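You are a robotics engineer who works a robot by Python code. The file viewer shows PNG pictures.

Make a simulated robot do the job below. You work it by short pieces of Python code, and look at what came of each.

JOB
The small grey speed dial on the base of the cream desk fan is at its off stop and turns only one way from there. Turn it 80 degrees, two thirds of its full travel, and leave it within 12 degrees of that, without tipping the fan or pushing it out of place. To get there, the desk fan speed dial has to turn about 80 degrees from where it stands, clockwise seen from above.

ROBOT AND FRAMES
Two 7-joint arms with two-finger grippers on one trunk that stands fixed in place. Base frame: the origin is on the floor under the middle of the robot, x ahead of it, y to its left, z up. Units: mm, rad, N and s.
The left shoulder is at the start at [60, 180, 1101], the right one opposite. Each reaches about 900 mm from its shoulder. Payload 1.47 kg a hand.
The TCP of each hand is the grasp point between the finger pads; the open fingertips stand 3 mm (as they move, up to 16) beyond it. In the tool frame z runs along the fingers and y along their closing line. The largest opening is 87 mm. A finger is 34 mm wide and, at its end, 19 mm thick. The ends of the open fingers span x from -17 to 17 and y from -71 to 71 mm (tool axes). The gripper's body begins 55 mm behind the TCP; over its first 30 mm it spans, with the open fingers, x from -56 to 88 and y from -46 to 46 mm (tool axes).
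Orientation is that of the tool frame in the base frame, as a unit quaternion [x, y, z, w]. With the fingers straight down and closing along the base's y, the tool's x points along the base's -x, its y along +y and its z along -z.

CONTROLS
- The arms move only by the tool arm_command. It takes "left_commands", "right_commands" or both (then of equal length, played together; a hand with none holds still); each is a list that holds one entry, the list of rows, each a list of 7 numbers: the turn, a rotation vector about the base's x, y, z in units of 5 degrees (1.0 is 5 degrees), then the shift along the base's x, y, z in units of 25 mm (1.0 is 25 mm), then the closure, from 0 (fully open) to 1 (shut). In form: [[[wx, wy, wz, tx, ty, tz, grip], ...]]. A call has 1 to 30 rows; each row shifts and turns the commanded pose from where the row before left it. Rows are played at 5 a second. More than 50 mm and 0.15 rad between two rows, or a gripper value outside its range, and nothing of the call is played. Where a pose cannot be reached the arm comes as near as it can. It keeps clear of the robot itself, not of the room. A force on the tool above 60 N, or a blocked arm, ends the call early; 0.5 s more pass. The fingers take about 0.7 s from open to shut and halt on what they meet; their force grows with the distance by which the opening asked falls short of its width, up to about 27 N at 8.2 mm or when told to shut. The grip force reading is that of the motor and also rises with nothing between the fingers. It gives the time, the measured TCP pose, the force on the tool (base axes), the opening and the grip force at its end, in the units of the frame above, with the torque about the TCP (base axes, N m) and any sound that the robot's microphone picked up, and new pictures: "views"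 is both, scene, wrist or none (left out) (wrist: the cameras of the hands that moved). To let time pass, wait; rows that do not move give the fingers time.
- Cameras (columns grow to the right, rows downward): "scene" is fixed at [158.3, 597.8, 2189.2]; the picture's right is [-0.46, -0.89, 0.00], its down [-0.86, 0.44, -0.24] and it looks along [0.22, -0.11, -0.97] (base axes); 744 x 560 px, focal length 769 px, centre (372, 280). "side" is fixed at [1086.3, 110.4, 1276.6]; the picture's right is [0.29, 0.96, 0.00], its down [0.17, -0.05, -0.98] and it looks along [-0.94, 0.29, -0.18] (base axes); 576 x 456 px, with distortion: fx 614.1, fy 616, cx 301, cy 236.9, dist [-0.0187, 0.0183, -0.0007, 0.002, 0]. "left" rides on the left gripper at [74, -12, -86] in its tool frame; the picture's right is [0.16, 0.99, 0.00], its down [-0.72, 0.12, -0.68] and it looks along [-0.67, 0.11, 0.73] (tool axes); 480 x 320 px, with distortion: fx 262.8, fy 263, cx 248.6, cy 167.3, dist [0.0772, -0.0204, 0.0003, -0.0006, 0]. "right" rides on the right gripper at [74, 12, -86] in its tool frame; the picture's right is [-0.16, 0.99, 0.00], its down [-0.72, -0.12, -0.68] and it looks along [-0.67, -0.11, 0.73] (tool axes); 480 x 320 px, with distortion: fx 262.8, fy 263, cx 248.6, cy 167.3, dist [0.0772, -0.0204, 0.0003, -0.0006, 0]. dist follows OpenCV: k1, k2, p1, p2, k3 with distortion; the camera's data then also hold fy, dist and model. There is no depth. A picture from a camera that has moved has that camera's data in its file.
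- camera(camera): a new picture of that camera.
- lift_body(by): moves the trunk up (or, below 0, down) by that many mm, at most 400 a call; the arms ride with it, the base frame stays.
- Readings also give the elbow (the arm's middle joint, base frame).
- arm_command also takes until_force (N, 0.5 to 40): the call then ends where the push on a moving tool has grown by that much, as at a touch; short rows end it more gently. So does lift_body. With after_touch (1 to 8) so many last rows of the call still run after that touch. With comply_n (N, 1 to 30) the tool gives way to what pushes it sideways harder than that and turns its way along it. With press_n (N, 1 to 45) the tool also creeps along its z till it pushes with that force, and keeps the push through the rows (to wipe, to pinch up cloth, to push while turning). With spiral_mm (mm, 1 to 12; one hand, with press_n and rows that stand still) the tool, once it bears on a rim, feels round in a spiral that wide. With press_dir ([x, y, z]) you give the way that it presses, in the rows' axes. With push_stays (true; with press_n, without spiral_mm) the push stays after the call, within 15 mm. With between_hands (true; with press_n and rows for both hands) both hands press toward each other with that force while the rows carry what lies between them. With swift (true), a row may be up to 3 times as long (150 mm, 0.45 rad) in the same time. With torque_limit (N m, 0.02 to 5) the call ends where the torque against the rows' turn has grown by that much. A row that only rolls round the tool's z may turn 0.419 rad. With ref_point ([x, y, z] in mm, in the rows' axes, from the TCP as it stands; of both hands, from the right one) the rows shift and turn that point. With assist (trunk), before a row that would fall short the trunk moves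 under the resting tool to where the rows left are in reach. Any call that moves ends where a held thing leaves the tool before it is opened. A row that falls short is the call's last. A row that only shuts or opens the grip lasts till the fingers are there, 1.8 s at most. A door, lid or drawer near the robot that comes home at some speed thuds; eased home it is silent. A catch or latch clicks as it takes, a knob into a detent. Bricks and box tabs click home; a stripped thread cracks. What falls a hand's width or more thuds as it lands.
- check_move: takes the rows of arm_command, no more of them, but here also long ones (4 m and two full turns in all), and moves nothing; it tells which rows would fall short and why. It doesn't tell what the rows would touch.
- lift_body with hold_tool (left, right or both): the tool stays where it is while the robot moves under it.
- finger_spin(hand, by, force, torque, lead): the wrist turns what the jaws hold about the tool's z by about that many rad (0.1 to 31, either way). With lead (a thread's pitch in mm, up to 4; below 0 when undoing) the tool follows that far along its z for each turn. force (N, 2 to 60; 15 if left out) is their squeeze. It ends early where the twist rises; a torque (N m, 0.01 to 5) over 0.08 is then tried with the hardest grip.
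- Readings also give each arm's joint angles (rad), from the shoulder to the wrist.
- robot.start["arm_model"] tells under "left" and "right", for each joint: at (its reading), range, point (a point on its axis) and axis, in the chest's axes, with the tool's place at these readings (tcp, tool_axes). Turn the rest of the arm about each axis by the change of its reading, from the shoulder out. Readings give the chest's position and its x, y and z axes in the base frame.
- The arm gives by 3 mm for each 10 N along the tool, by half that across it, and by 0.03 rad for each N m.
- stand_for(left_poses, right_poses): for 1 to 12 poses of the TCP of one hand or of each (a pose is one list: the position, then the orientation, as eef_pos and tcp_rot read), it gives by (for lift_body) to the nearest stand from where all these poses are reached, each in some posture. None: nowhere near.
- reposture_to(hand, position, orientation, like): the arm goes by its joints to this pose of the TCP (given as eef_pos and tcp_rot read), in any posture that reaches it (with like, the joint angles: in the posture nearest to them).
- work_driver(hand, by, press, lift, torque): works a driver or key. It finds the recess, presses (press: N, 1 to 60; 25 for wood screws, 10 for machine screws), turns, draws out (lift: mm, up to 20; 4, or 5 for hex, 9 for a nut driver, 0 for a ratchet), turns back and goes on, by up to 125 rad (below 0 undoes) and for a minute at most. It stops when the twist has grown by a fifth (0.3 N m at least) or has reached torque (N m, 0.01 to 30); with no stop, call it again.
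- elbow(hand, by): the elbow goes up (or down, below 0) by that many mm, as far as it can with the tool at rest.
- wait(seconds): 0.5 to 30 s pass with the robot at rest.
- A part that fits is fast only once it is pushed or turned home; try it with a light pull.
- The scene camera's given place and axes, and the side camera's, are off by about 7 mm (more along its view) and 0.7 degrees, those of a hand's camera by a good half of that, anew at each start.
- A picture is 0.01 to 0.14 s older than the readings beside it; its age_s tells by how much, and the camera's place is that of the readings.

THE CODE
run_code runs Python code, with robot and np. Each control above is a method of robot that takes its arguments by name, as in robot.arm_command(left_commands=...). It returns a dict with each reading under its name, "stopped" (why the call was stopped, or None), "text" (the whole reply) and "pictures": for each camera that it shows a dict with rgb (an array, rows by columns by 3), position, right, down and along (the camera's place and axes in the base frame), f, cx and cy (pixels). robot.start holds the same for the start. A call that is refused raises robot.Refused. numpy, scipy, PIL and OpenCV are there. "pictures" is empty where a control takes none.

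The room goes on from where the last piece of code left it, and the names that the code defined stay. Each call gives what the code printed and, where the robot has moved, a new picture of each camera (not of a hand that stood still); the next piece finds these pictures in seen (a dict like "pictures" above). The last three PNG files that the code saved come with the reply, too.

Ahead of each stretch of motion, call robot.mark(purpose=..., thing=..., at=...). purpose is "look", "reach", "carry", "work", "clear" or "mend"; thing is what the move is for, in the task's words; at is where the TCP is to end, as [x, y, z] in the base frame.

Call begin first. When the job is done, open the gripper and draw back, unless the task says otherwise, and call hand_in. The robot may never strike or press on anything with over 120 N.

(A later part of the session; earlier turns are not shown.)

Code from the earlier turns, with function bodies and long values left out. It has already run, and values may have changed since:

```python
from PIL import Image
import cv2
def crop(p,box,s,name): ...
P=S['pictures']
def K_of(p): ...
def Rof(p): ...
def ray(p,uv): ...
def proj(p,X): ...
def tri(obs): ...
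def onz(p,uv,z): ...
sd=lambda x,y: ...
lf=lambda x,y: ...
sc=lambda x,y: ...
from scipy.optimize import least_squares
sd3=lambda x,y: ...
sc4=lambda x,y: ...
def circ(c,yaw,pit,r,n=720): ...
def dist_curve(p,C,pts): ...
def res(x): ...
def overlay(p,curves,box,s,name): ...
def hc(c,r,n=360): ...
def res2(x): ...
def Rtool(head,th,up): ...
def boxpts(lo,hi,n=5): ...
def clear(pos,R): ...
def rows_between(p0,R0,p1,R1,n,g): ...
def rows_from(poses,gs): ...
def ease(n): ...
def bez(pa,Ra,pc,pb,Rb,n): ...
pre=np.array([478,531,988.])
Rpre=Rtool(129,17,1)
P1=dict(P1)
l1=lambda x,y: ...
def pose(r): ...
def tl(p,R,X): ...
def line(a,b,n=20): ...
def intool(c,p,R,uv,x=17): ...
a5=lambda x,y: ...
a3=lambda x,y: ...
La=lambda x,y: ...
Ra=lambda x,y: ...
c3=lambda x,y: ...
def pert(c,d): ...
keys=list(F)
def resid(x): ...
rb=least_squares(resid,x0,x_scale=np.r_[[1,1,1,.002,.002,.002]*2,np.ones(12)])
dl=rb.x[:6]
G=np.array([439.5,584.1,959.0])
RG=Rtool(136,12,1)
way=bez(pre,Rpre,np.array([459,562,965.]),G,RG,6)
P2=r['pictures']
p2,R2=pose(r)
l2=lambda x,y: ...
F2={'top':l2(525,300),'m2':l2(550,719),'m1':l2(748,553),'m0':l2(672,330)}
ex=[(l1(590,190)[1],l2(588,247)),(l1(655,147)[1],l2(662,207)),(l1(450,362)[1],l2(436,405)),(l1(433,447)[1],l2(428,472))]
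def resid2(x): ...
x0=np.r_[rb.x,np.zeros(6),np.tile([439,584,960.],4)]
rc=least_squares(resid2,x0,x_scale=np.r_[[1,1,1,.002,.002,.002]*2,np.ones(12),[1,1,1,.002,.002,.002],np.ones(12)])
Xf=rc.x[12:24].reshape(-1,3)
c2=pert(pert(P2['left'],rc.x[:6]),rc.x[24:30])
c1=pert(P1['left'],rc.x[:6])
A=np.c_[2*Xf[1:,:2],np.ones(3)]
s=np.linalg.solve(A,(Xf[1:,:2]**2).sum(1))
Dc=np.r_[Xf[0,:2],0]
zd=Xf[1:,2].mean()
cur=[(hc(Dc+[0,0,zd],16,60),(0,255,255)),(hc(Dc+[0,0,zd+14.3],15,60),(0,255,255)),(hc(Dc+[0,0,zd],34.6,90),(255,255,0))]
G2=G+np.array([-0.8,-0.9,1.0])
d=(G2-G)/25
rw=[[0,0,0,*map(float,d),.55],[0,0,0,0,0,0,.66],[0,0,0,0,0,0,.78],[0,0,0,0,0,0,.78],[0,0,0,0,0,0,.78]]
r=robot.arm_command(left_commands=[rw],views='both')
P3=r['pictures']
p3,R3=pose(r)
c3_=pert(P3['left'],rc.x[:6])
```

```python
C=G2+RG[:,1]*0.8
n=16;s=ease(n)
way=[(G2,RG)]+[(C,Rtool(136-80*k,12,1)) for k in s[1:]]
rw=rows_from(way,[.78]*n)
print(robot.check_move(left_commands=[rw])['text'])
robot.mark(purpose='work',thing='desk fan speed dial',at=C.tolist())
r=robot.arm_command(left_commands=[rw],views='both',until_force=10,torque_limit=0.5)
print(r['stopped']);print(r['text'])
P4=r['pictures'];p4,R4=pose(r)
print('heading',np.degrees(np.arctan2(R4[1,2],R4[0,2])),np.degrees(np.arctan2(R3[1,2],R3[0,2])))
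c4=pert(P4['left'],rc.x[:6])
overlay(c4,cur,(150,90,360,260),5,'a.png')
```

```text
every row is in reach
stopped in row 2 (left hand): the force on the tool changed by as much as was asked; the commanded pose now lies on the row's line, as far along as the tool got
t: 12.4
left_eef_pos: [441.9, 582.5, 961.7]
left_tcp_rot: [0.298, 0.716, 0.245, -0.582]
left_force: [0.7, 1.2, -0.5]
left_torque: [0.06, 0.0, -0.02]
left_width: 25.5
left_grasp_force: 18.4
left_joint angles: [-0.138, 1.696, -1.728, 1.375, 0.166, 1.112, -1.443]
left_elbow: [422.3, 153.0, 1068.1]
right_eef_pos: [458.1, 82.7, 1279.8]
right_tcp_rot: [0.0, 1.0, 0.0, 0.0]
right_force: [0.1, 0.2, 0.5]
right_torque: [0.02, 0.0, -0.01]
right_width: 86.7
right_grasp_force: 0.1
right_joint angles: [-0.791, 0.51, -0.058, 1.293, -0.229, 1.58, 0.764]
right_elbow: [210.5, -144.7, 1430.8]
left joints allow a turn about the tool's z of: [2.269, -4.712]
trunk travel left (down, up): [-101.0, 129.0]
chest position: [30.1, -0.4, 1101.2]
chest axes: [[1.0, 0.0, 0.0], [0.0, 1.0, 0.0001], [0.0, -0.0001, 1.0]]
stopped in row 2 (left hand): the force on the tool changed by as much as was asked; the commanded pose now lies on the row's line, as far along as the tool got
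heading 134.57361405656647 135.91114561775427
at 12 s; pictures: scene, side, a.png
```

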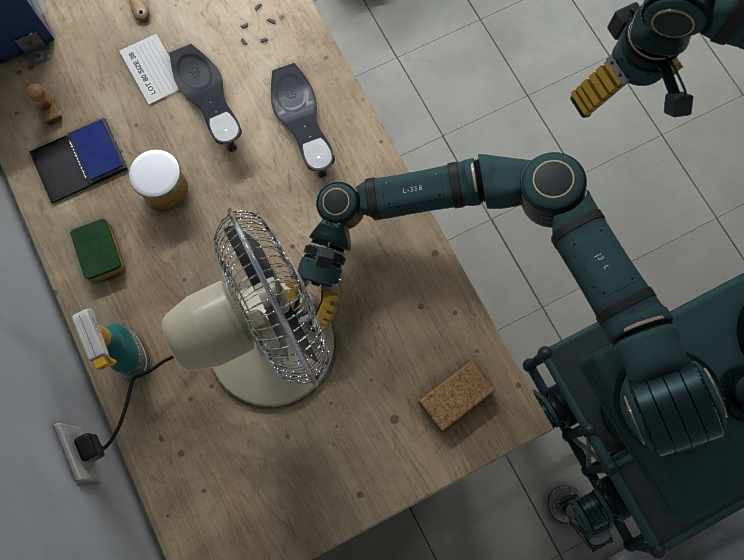

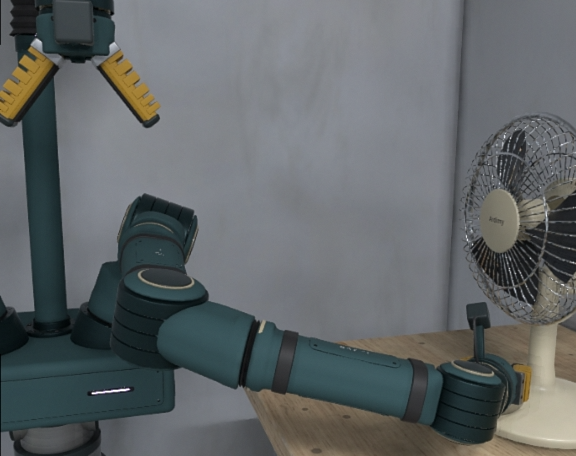

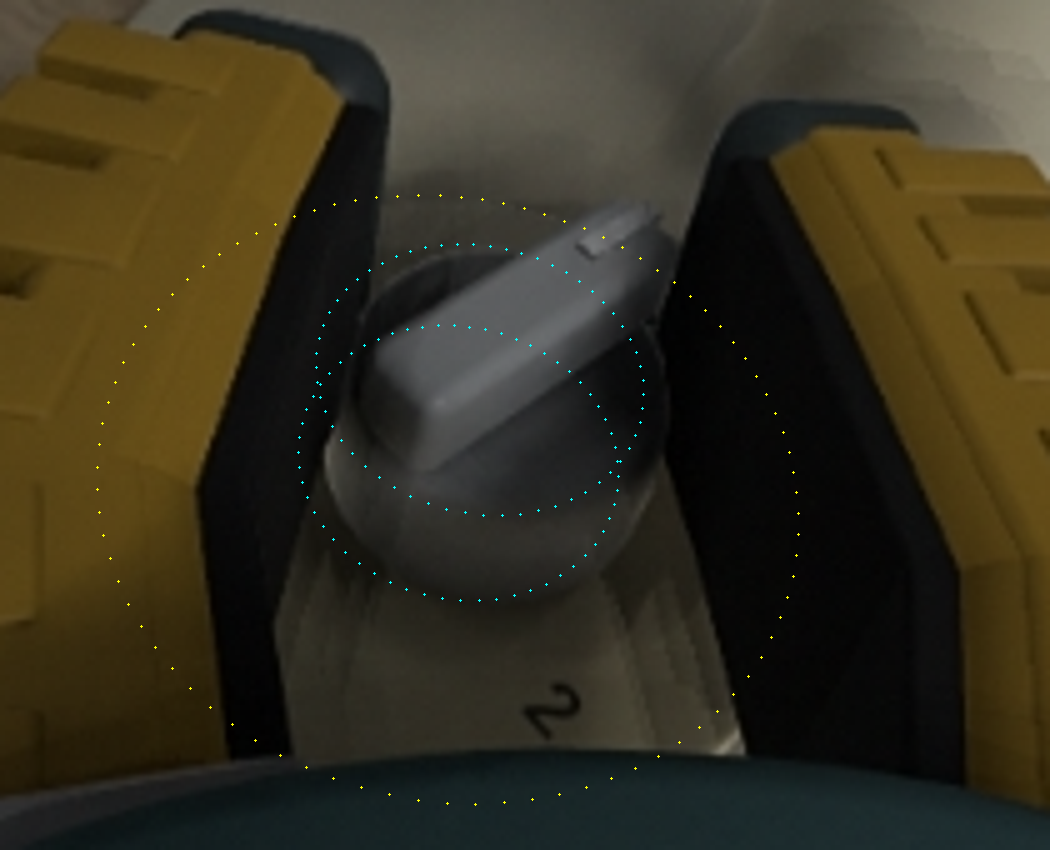

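```python
def shift(a,b,box):
    x0,y0,x1,y1=box
    A=cv2.cvtColor(a['rgb'].astype(np.uint8),cv2.COLOR_RGB2GRAY).astype(np.float32)[y0:y1,x0:x1]
    B=cv2.cvtColor(b['rgb'].astype(np.uint8),cv2.COLOR_RGB2GRAY).astype(np.float32)[y0:y1,x0:x1]
    W=np.eye(2,3,dtype=np.float32)
    cc,W=cv2.findTransformECC(A,B,W,cv2.MOTION_TRANSLATION,(3,100,1e-5),None,3)
    return W[:,2].round(2),round(cc,3)
def fanshift(q):
    print('motor',shift(P['scene'],q['scene'],(155,275,230,375)),'base',shift(P['scene'],q['scene'],(225,385,310,412)),'ref',shift(P['scene'],q['scene'],(60,140,190,290)))
fanshift(P3);fanshift(P4)
print(shift(P['side'],seen['side'],(475,185,525,260)))
h4=134.6
n=16;s=ease(n)
way=[(C,Rtool(h4,12,1))]+[(C,Rtool(h4-(h4-56)*k,12,1)) for k in s[1:]]
rw=rows_from(way,[.78]*n)
print(robot.check_move(left_commands=[rw])['text'])
```

```text
motor (array([-0.02,  0.02], dtype=float32), 0.999) base (array([0.  , 0.04], dtype=float32), 0.998) ref (array([-0.01, -0.  ], dtype=float32), 1.0)
motor (array([-0.01,  0.01], dtype=float32), 0.999) base (array([-0.01,  0.  ], dtype=float32), 0.999) ref (array([-0.02, -0.  ], dtype=float32), 1.0)
(array([-0.1 , -0.03], dtype=float32), 0.984)
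every row is in reach
at 12 s; pictures: scene, side
```

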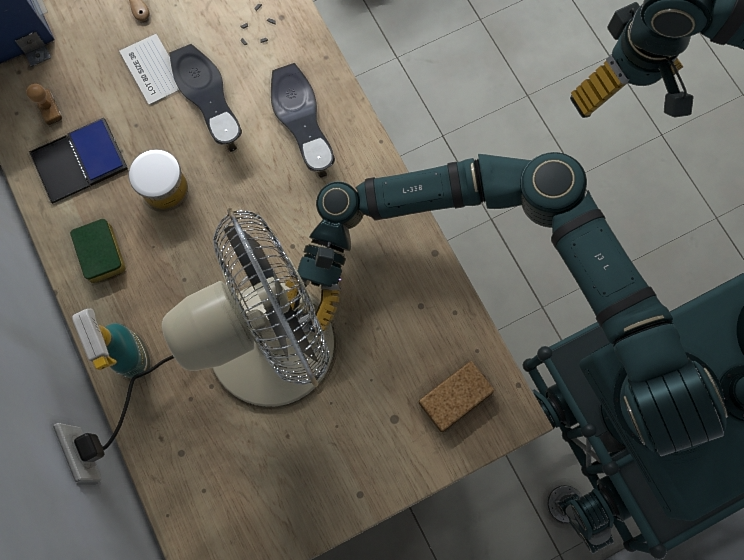

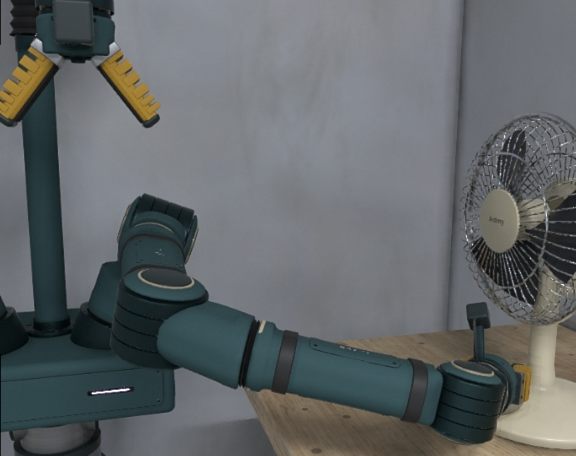

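```python
n=22;s=ease(n)
way=[(C,Rtool(h4,12,1))]+[(C,Rtool(h4-(h4-55.6)*k,12,1)) for k in s[1:]]
rw=rows_from(way,[.80]*n)
rw=[w[:6]+[.78] for w in rw]
robot.mark(purpose='work',thing='desk fan speed dial',at=C.tolist())
r=robot.arm_command(left_commands=[rw],views='both',until_force=10,torque_limit=0.5)
print(r['stopped']);print(r['text'])
P5=r['pictures'];p5,R5=pose(r)
print('heading',np.degrees(np.arctan2(R5[1,2],R5[0,2])))
c5=pert(P5['left'],rc.x[:6])
overlay(c5,cur,(150,90,360,260),5,'a.png')
fanshift(P5)
```

```text
None
t: 17.1
left_eef_pos: [439.1, 581.7, 961.5]
left_tcp_rot: [0.686, 0.364, 0.556, -0.295]
left_force: [-5.5, 1.9, 0.4]
left_torque: [0.05, 0.13, -0.03]
left_width: 26.4
left_grasp_force: 19.4
left_joint angles: [-0.264, 1.754, -1.655, 2.213, 0.072, -0.941, -1.606]
left_elbow: [417.5, 106.5, 1060.5]
right_eef_pos: [457.6, 82.8, 1280.0]
right_tcp_rot: [0.0, 1.0, 0.0, 0.0]
right_force: [-0.8, -0.3, 0.2]
right_torque: [0.0, -0.01, -0.03]
right_width: 86.7
right_grasp_force: 0.0
right_joint angles: [-0.792, 0.51, -0.058, 1.288, -0.229, 1.583, 0.764]
right_elbow: [208.3, -143.1, 1429.6]
left joints allow a turn about the tool's z of: [1.745, -6.283]
trunk travel left (down, up): [-101.0, 129.0]
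chest position: [29.8, 1.7, 1099.3]
chest axes: [[1.0, 0.0, 0.0004], [0.0, 1.0, -0.0002], [-0.0004, 0.0002, 1.0]]
heard: click
heading 55.90029700120348
motor (array([-0.22,  0.1 ], dtype=float32), 0.995) base (array([0.01, 0.08], dtype=float32), 0.987) ref (array([-0.02, -0.01], dtype=float32), 1.0)
at 17 s; pictures: scene, left, side, a.png
```

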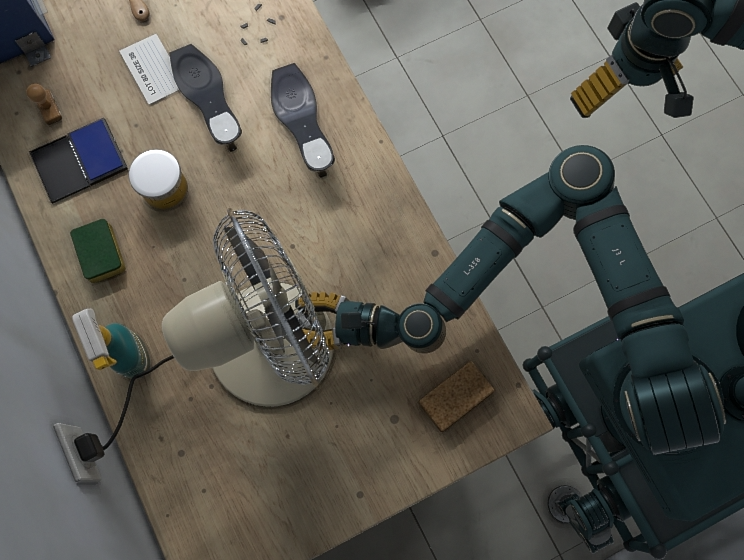

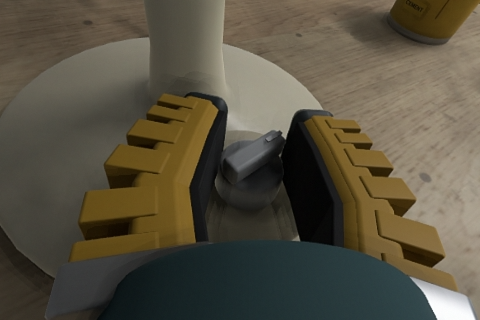

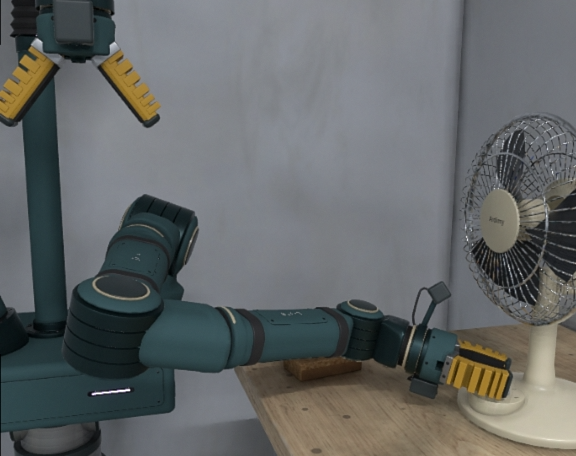

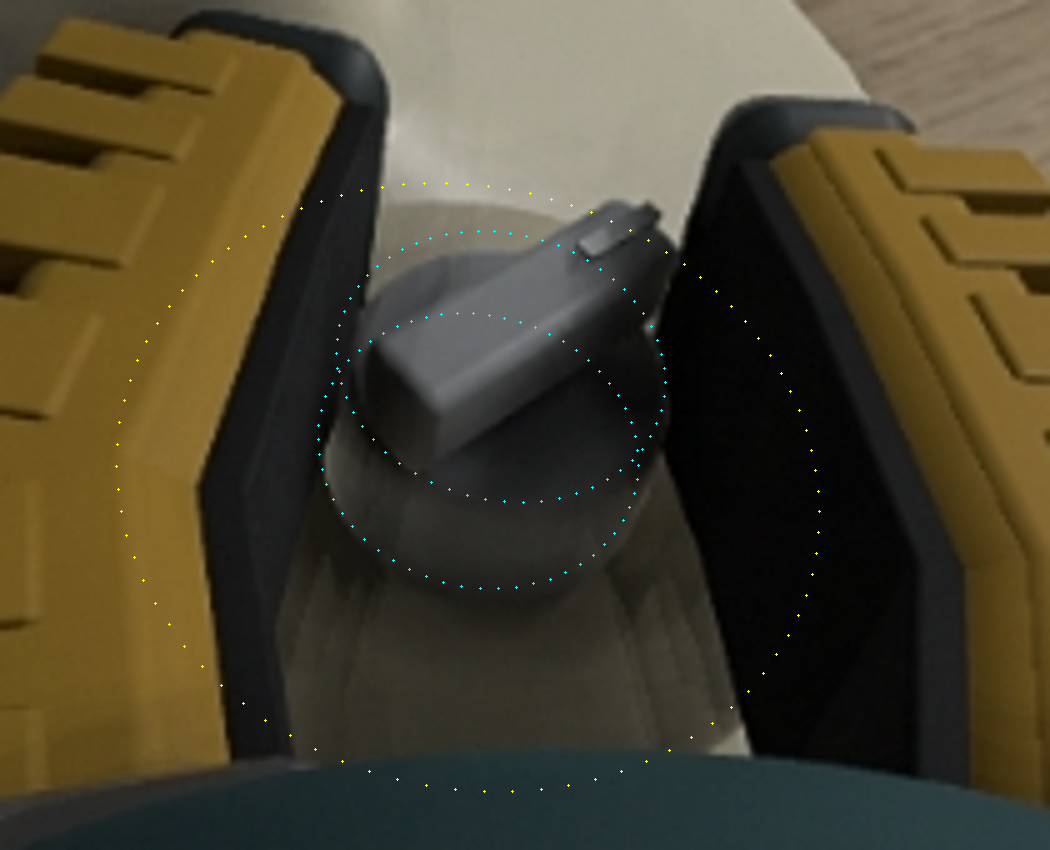

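```python
def ang(c,a,b,z=962.5):
    A=onz(c,a,z);B=onz(c,b,z);return round(float(np.degrees(np.arctan2(*(B-A)[1::-1]))),1)
print('before',ang(c2,l2(436,405),l2(680,240)),ang(c2,l2(368,348),l2(620,197)))
print('now',ang(c5,l2(440,398),l2(675,240)),ang(c5,l2(378,336),l2(612,200)))
def top(c,z=962.3,half=30,s=10):
    xs=np.arange(-half,half,1/s)
    X,Y=np.meshgrid(Dc[0]+xs,Dc[1]-xs)
    q=proj(c,np.c_[X.ravel(),Y.ravel(),np.full(X.size,z)]).reshape(*X.shape,2).astype(np.float32)
    return cv2.remap(c['rgb'].astype(np.uint8),q[...,0],q[...,1],cv2.INTER_CUBIC)
def withline(im,a):
    im=np.ascontiguousarray(np.clip(im.astype(float)*1.6,0,255).astype(np.uint8));h=im.shape[0]//2
    d=np.array([np.cos(np.radians(a)),-np.sin(np.radians(a))])*280
    cv2.line(im,tuple((h-d).astype(int).tolist()),tuple((h+d).astype(int).tolist()),(255,0,0),1);return im
Image.fromarray(np.hstack([withline(top(c2),90),withline(top(c5),10)])).save('a.png')
```

```text
before 90.8 89.6
now 10.8 8.9
at 17 s; pictures: a.png
```

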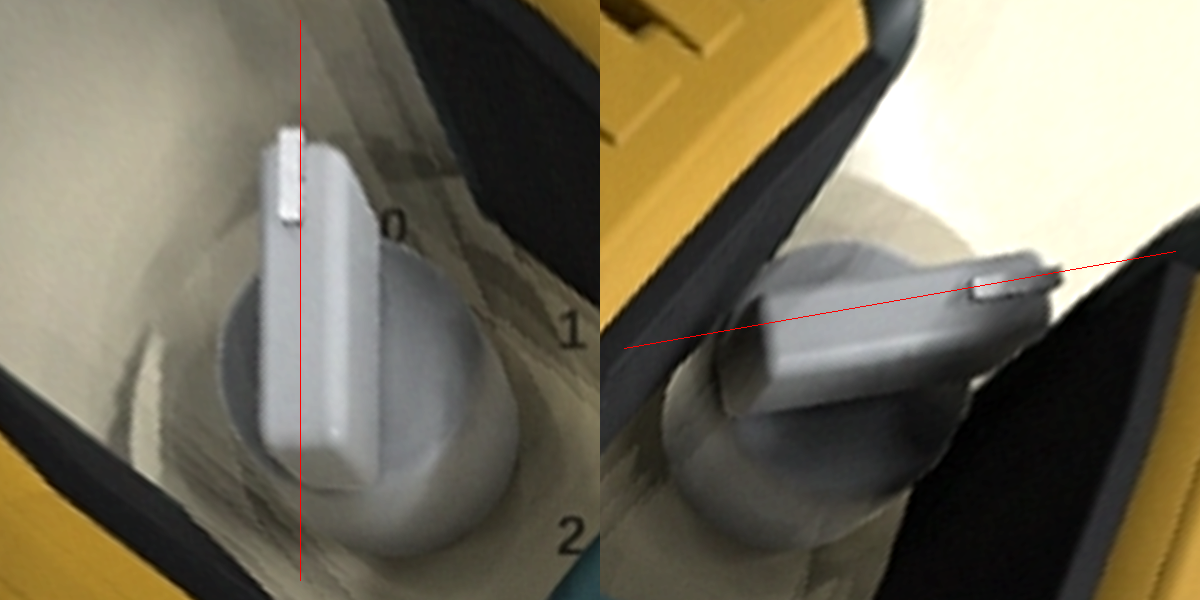

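```python
RE=Rtool(55.6,12,1)
out=C+np.array([-35,-105,55.]);Rout=Rtool(66,18,1)
way=bez(C,RE,C-RE[:,2]*60+[0,0,4],out,Rout,9)
print([clear(*q) for q in way])
rw=rows_from(way,[.35,.35,.35,.35,.25,.12,0,0,0])
chk=robot.check_move(left_commands=[rw])['text'];print(chk)
if 'every row' in chk:
    robot.mark(purpose='clear',thing='desk fan speed dial',at=out.tolist())
    r=robot.arm_command(left_commands=[[[0,0,0,0,0,0,.35]]])
    print(r['left_width'],r['left_force'],r['stopped'])
    if r['left_width']>48:
        r=robot.arm_command(left_commands=[rw],views='both')
        print(r['text'])
        P6=r['pictures'];c6=pert(P6['left'],rc.x[:6])
        Image.fromarray(np.hstack([withline(top(c1),90),withline(top(c6),10)])).save('a.png')
        fanshift(P6)
        crop(robot.camera(camera='side')['pictures']['side'],(440,330,576,456),7,'b.png')
```

```text
[(18, 21), (24, 23), (33, 28), (36, 34), (33, 42), (31, 51), (34, 61), (42, 70), (51, 78), (58, 84)]
every row is in reach
57.6 [0.1, 0.1, 0.6] None
t: 22.6
left_eef_pos: [406.0, 478.2, 1014.7]
left_tcp_rot: [0.677, 0.443, 0.493, -0.319]
left_force: [-1.2, -0.3, -0.4]
left_torque: [-0.01, 0.0, 0.0]
left_width: 86.9
left_grasp_force: 0.0
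left_joint angles: [-0.698, 1.602, -1.662, 2.47, -0.155, -0.597, -1.573]
left_elbow: [360.4, -18.8, 1161.5]
right_eef_pos: [458.1, 82.6, 1279.8]
right_tcp_rot: [0.0, 1.0, 0.0, 0.0]
right_force: [0.6, 0.1, 0.3]
right_torque: [0.01, 0.01, 0.01]
right_width: 86.7
right_grasp_force: 0.1
right_joint angles: [-0.792, 0.51, -0.058, 1.288, -0.229, 1.585, 0.764]
right_elbow: [208.3, -143.1, 1429.6]
left joints allow a turn about the tool's z of: [2.094, -1.571]
trunk travel left (down, up): [-99.0, 131.0]
chest position: [30.2, 1.5, 1099.2]
chest axes: [[1.0, 0.0, 0.0], [0.0, 1.0, 0.0], [0.0, 0.0, 1.0]]
motor (array([-0.22,  0.12], dtype=float32), 0.993) base (array([0.08, 0.06], dtype=float32), 0.995) ref (array([-0.01, -0.  ], dtype=float32), 1.0)
at 24 s; pictures: scene, left, side, a.png, b.png
```

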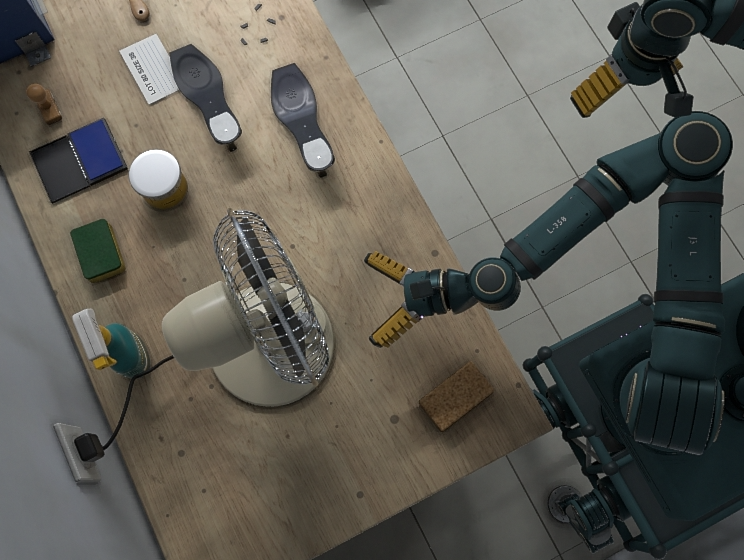

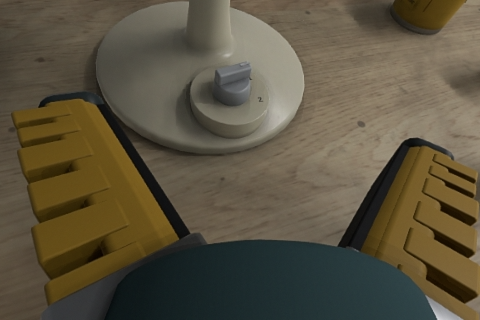

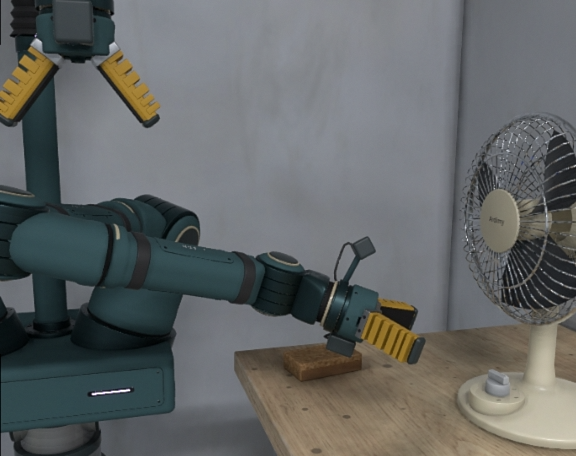

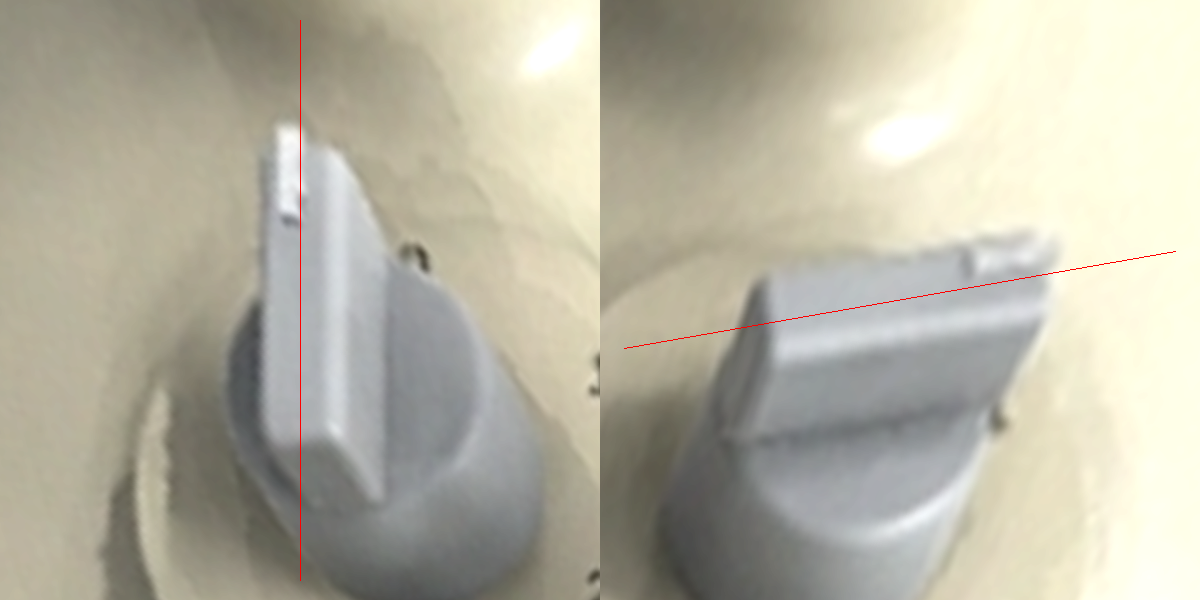

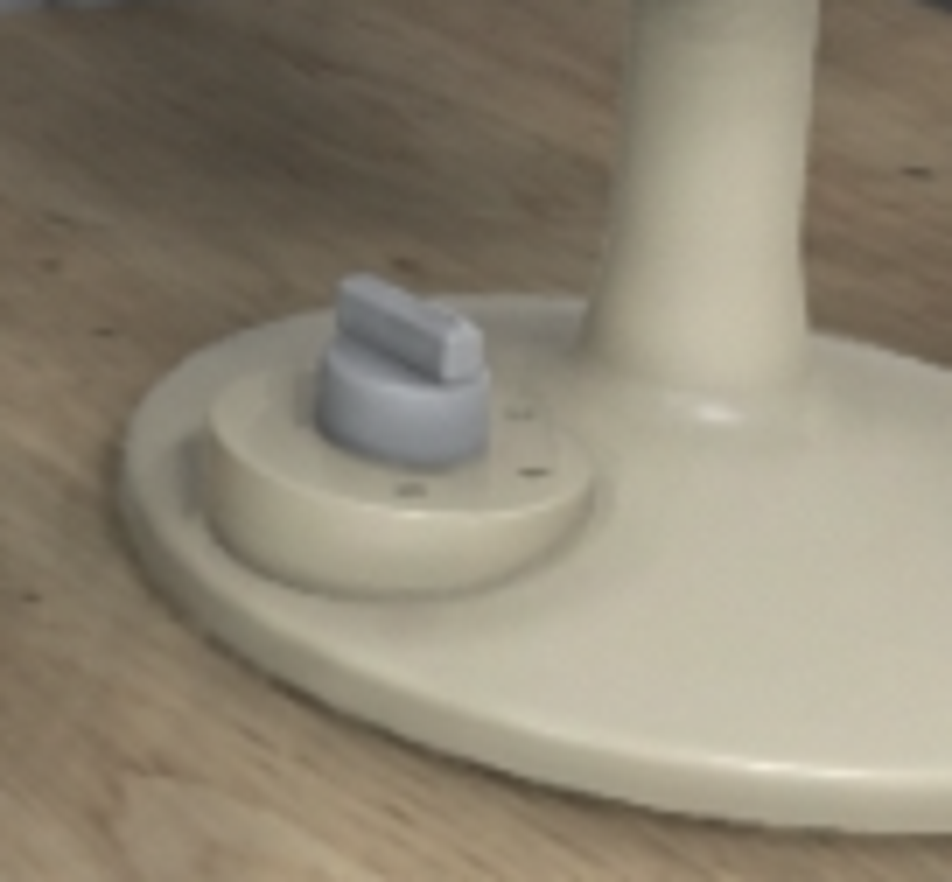

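Request:
hand_in()

```text
Handed in.
```

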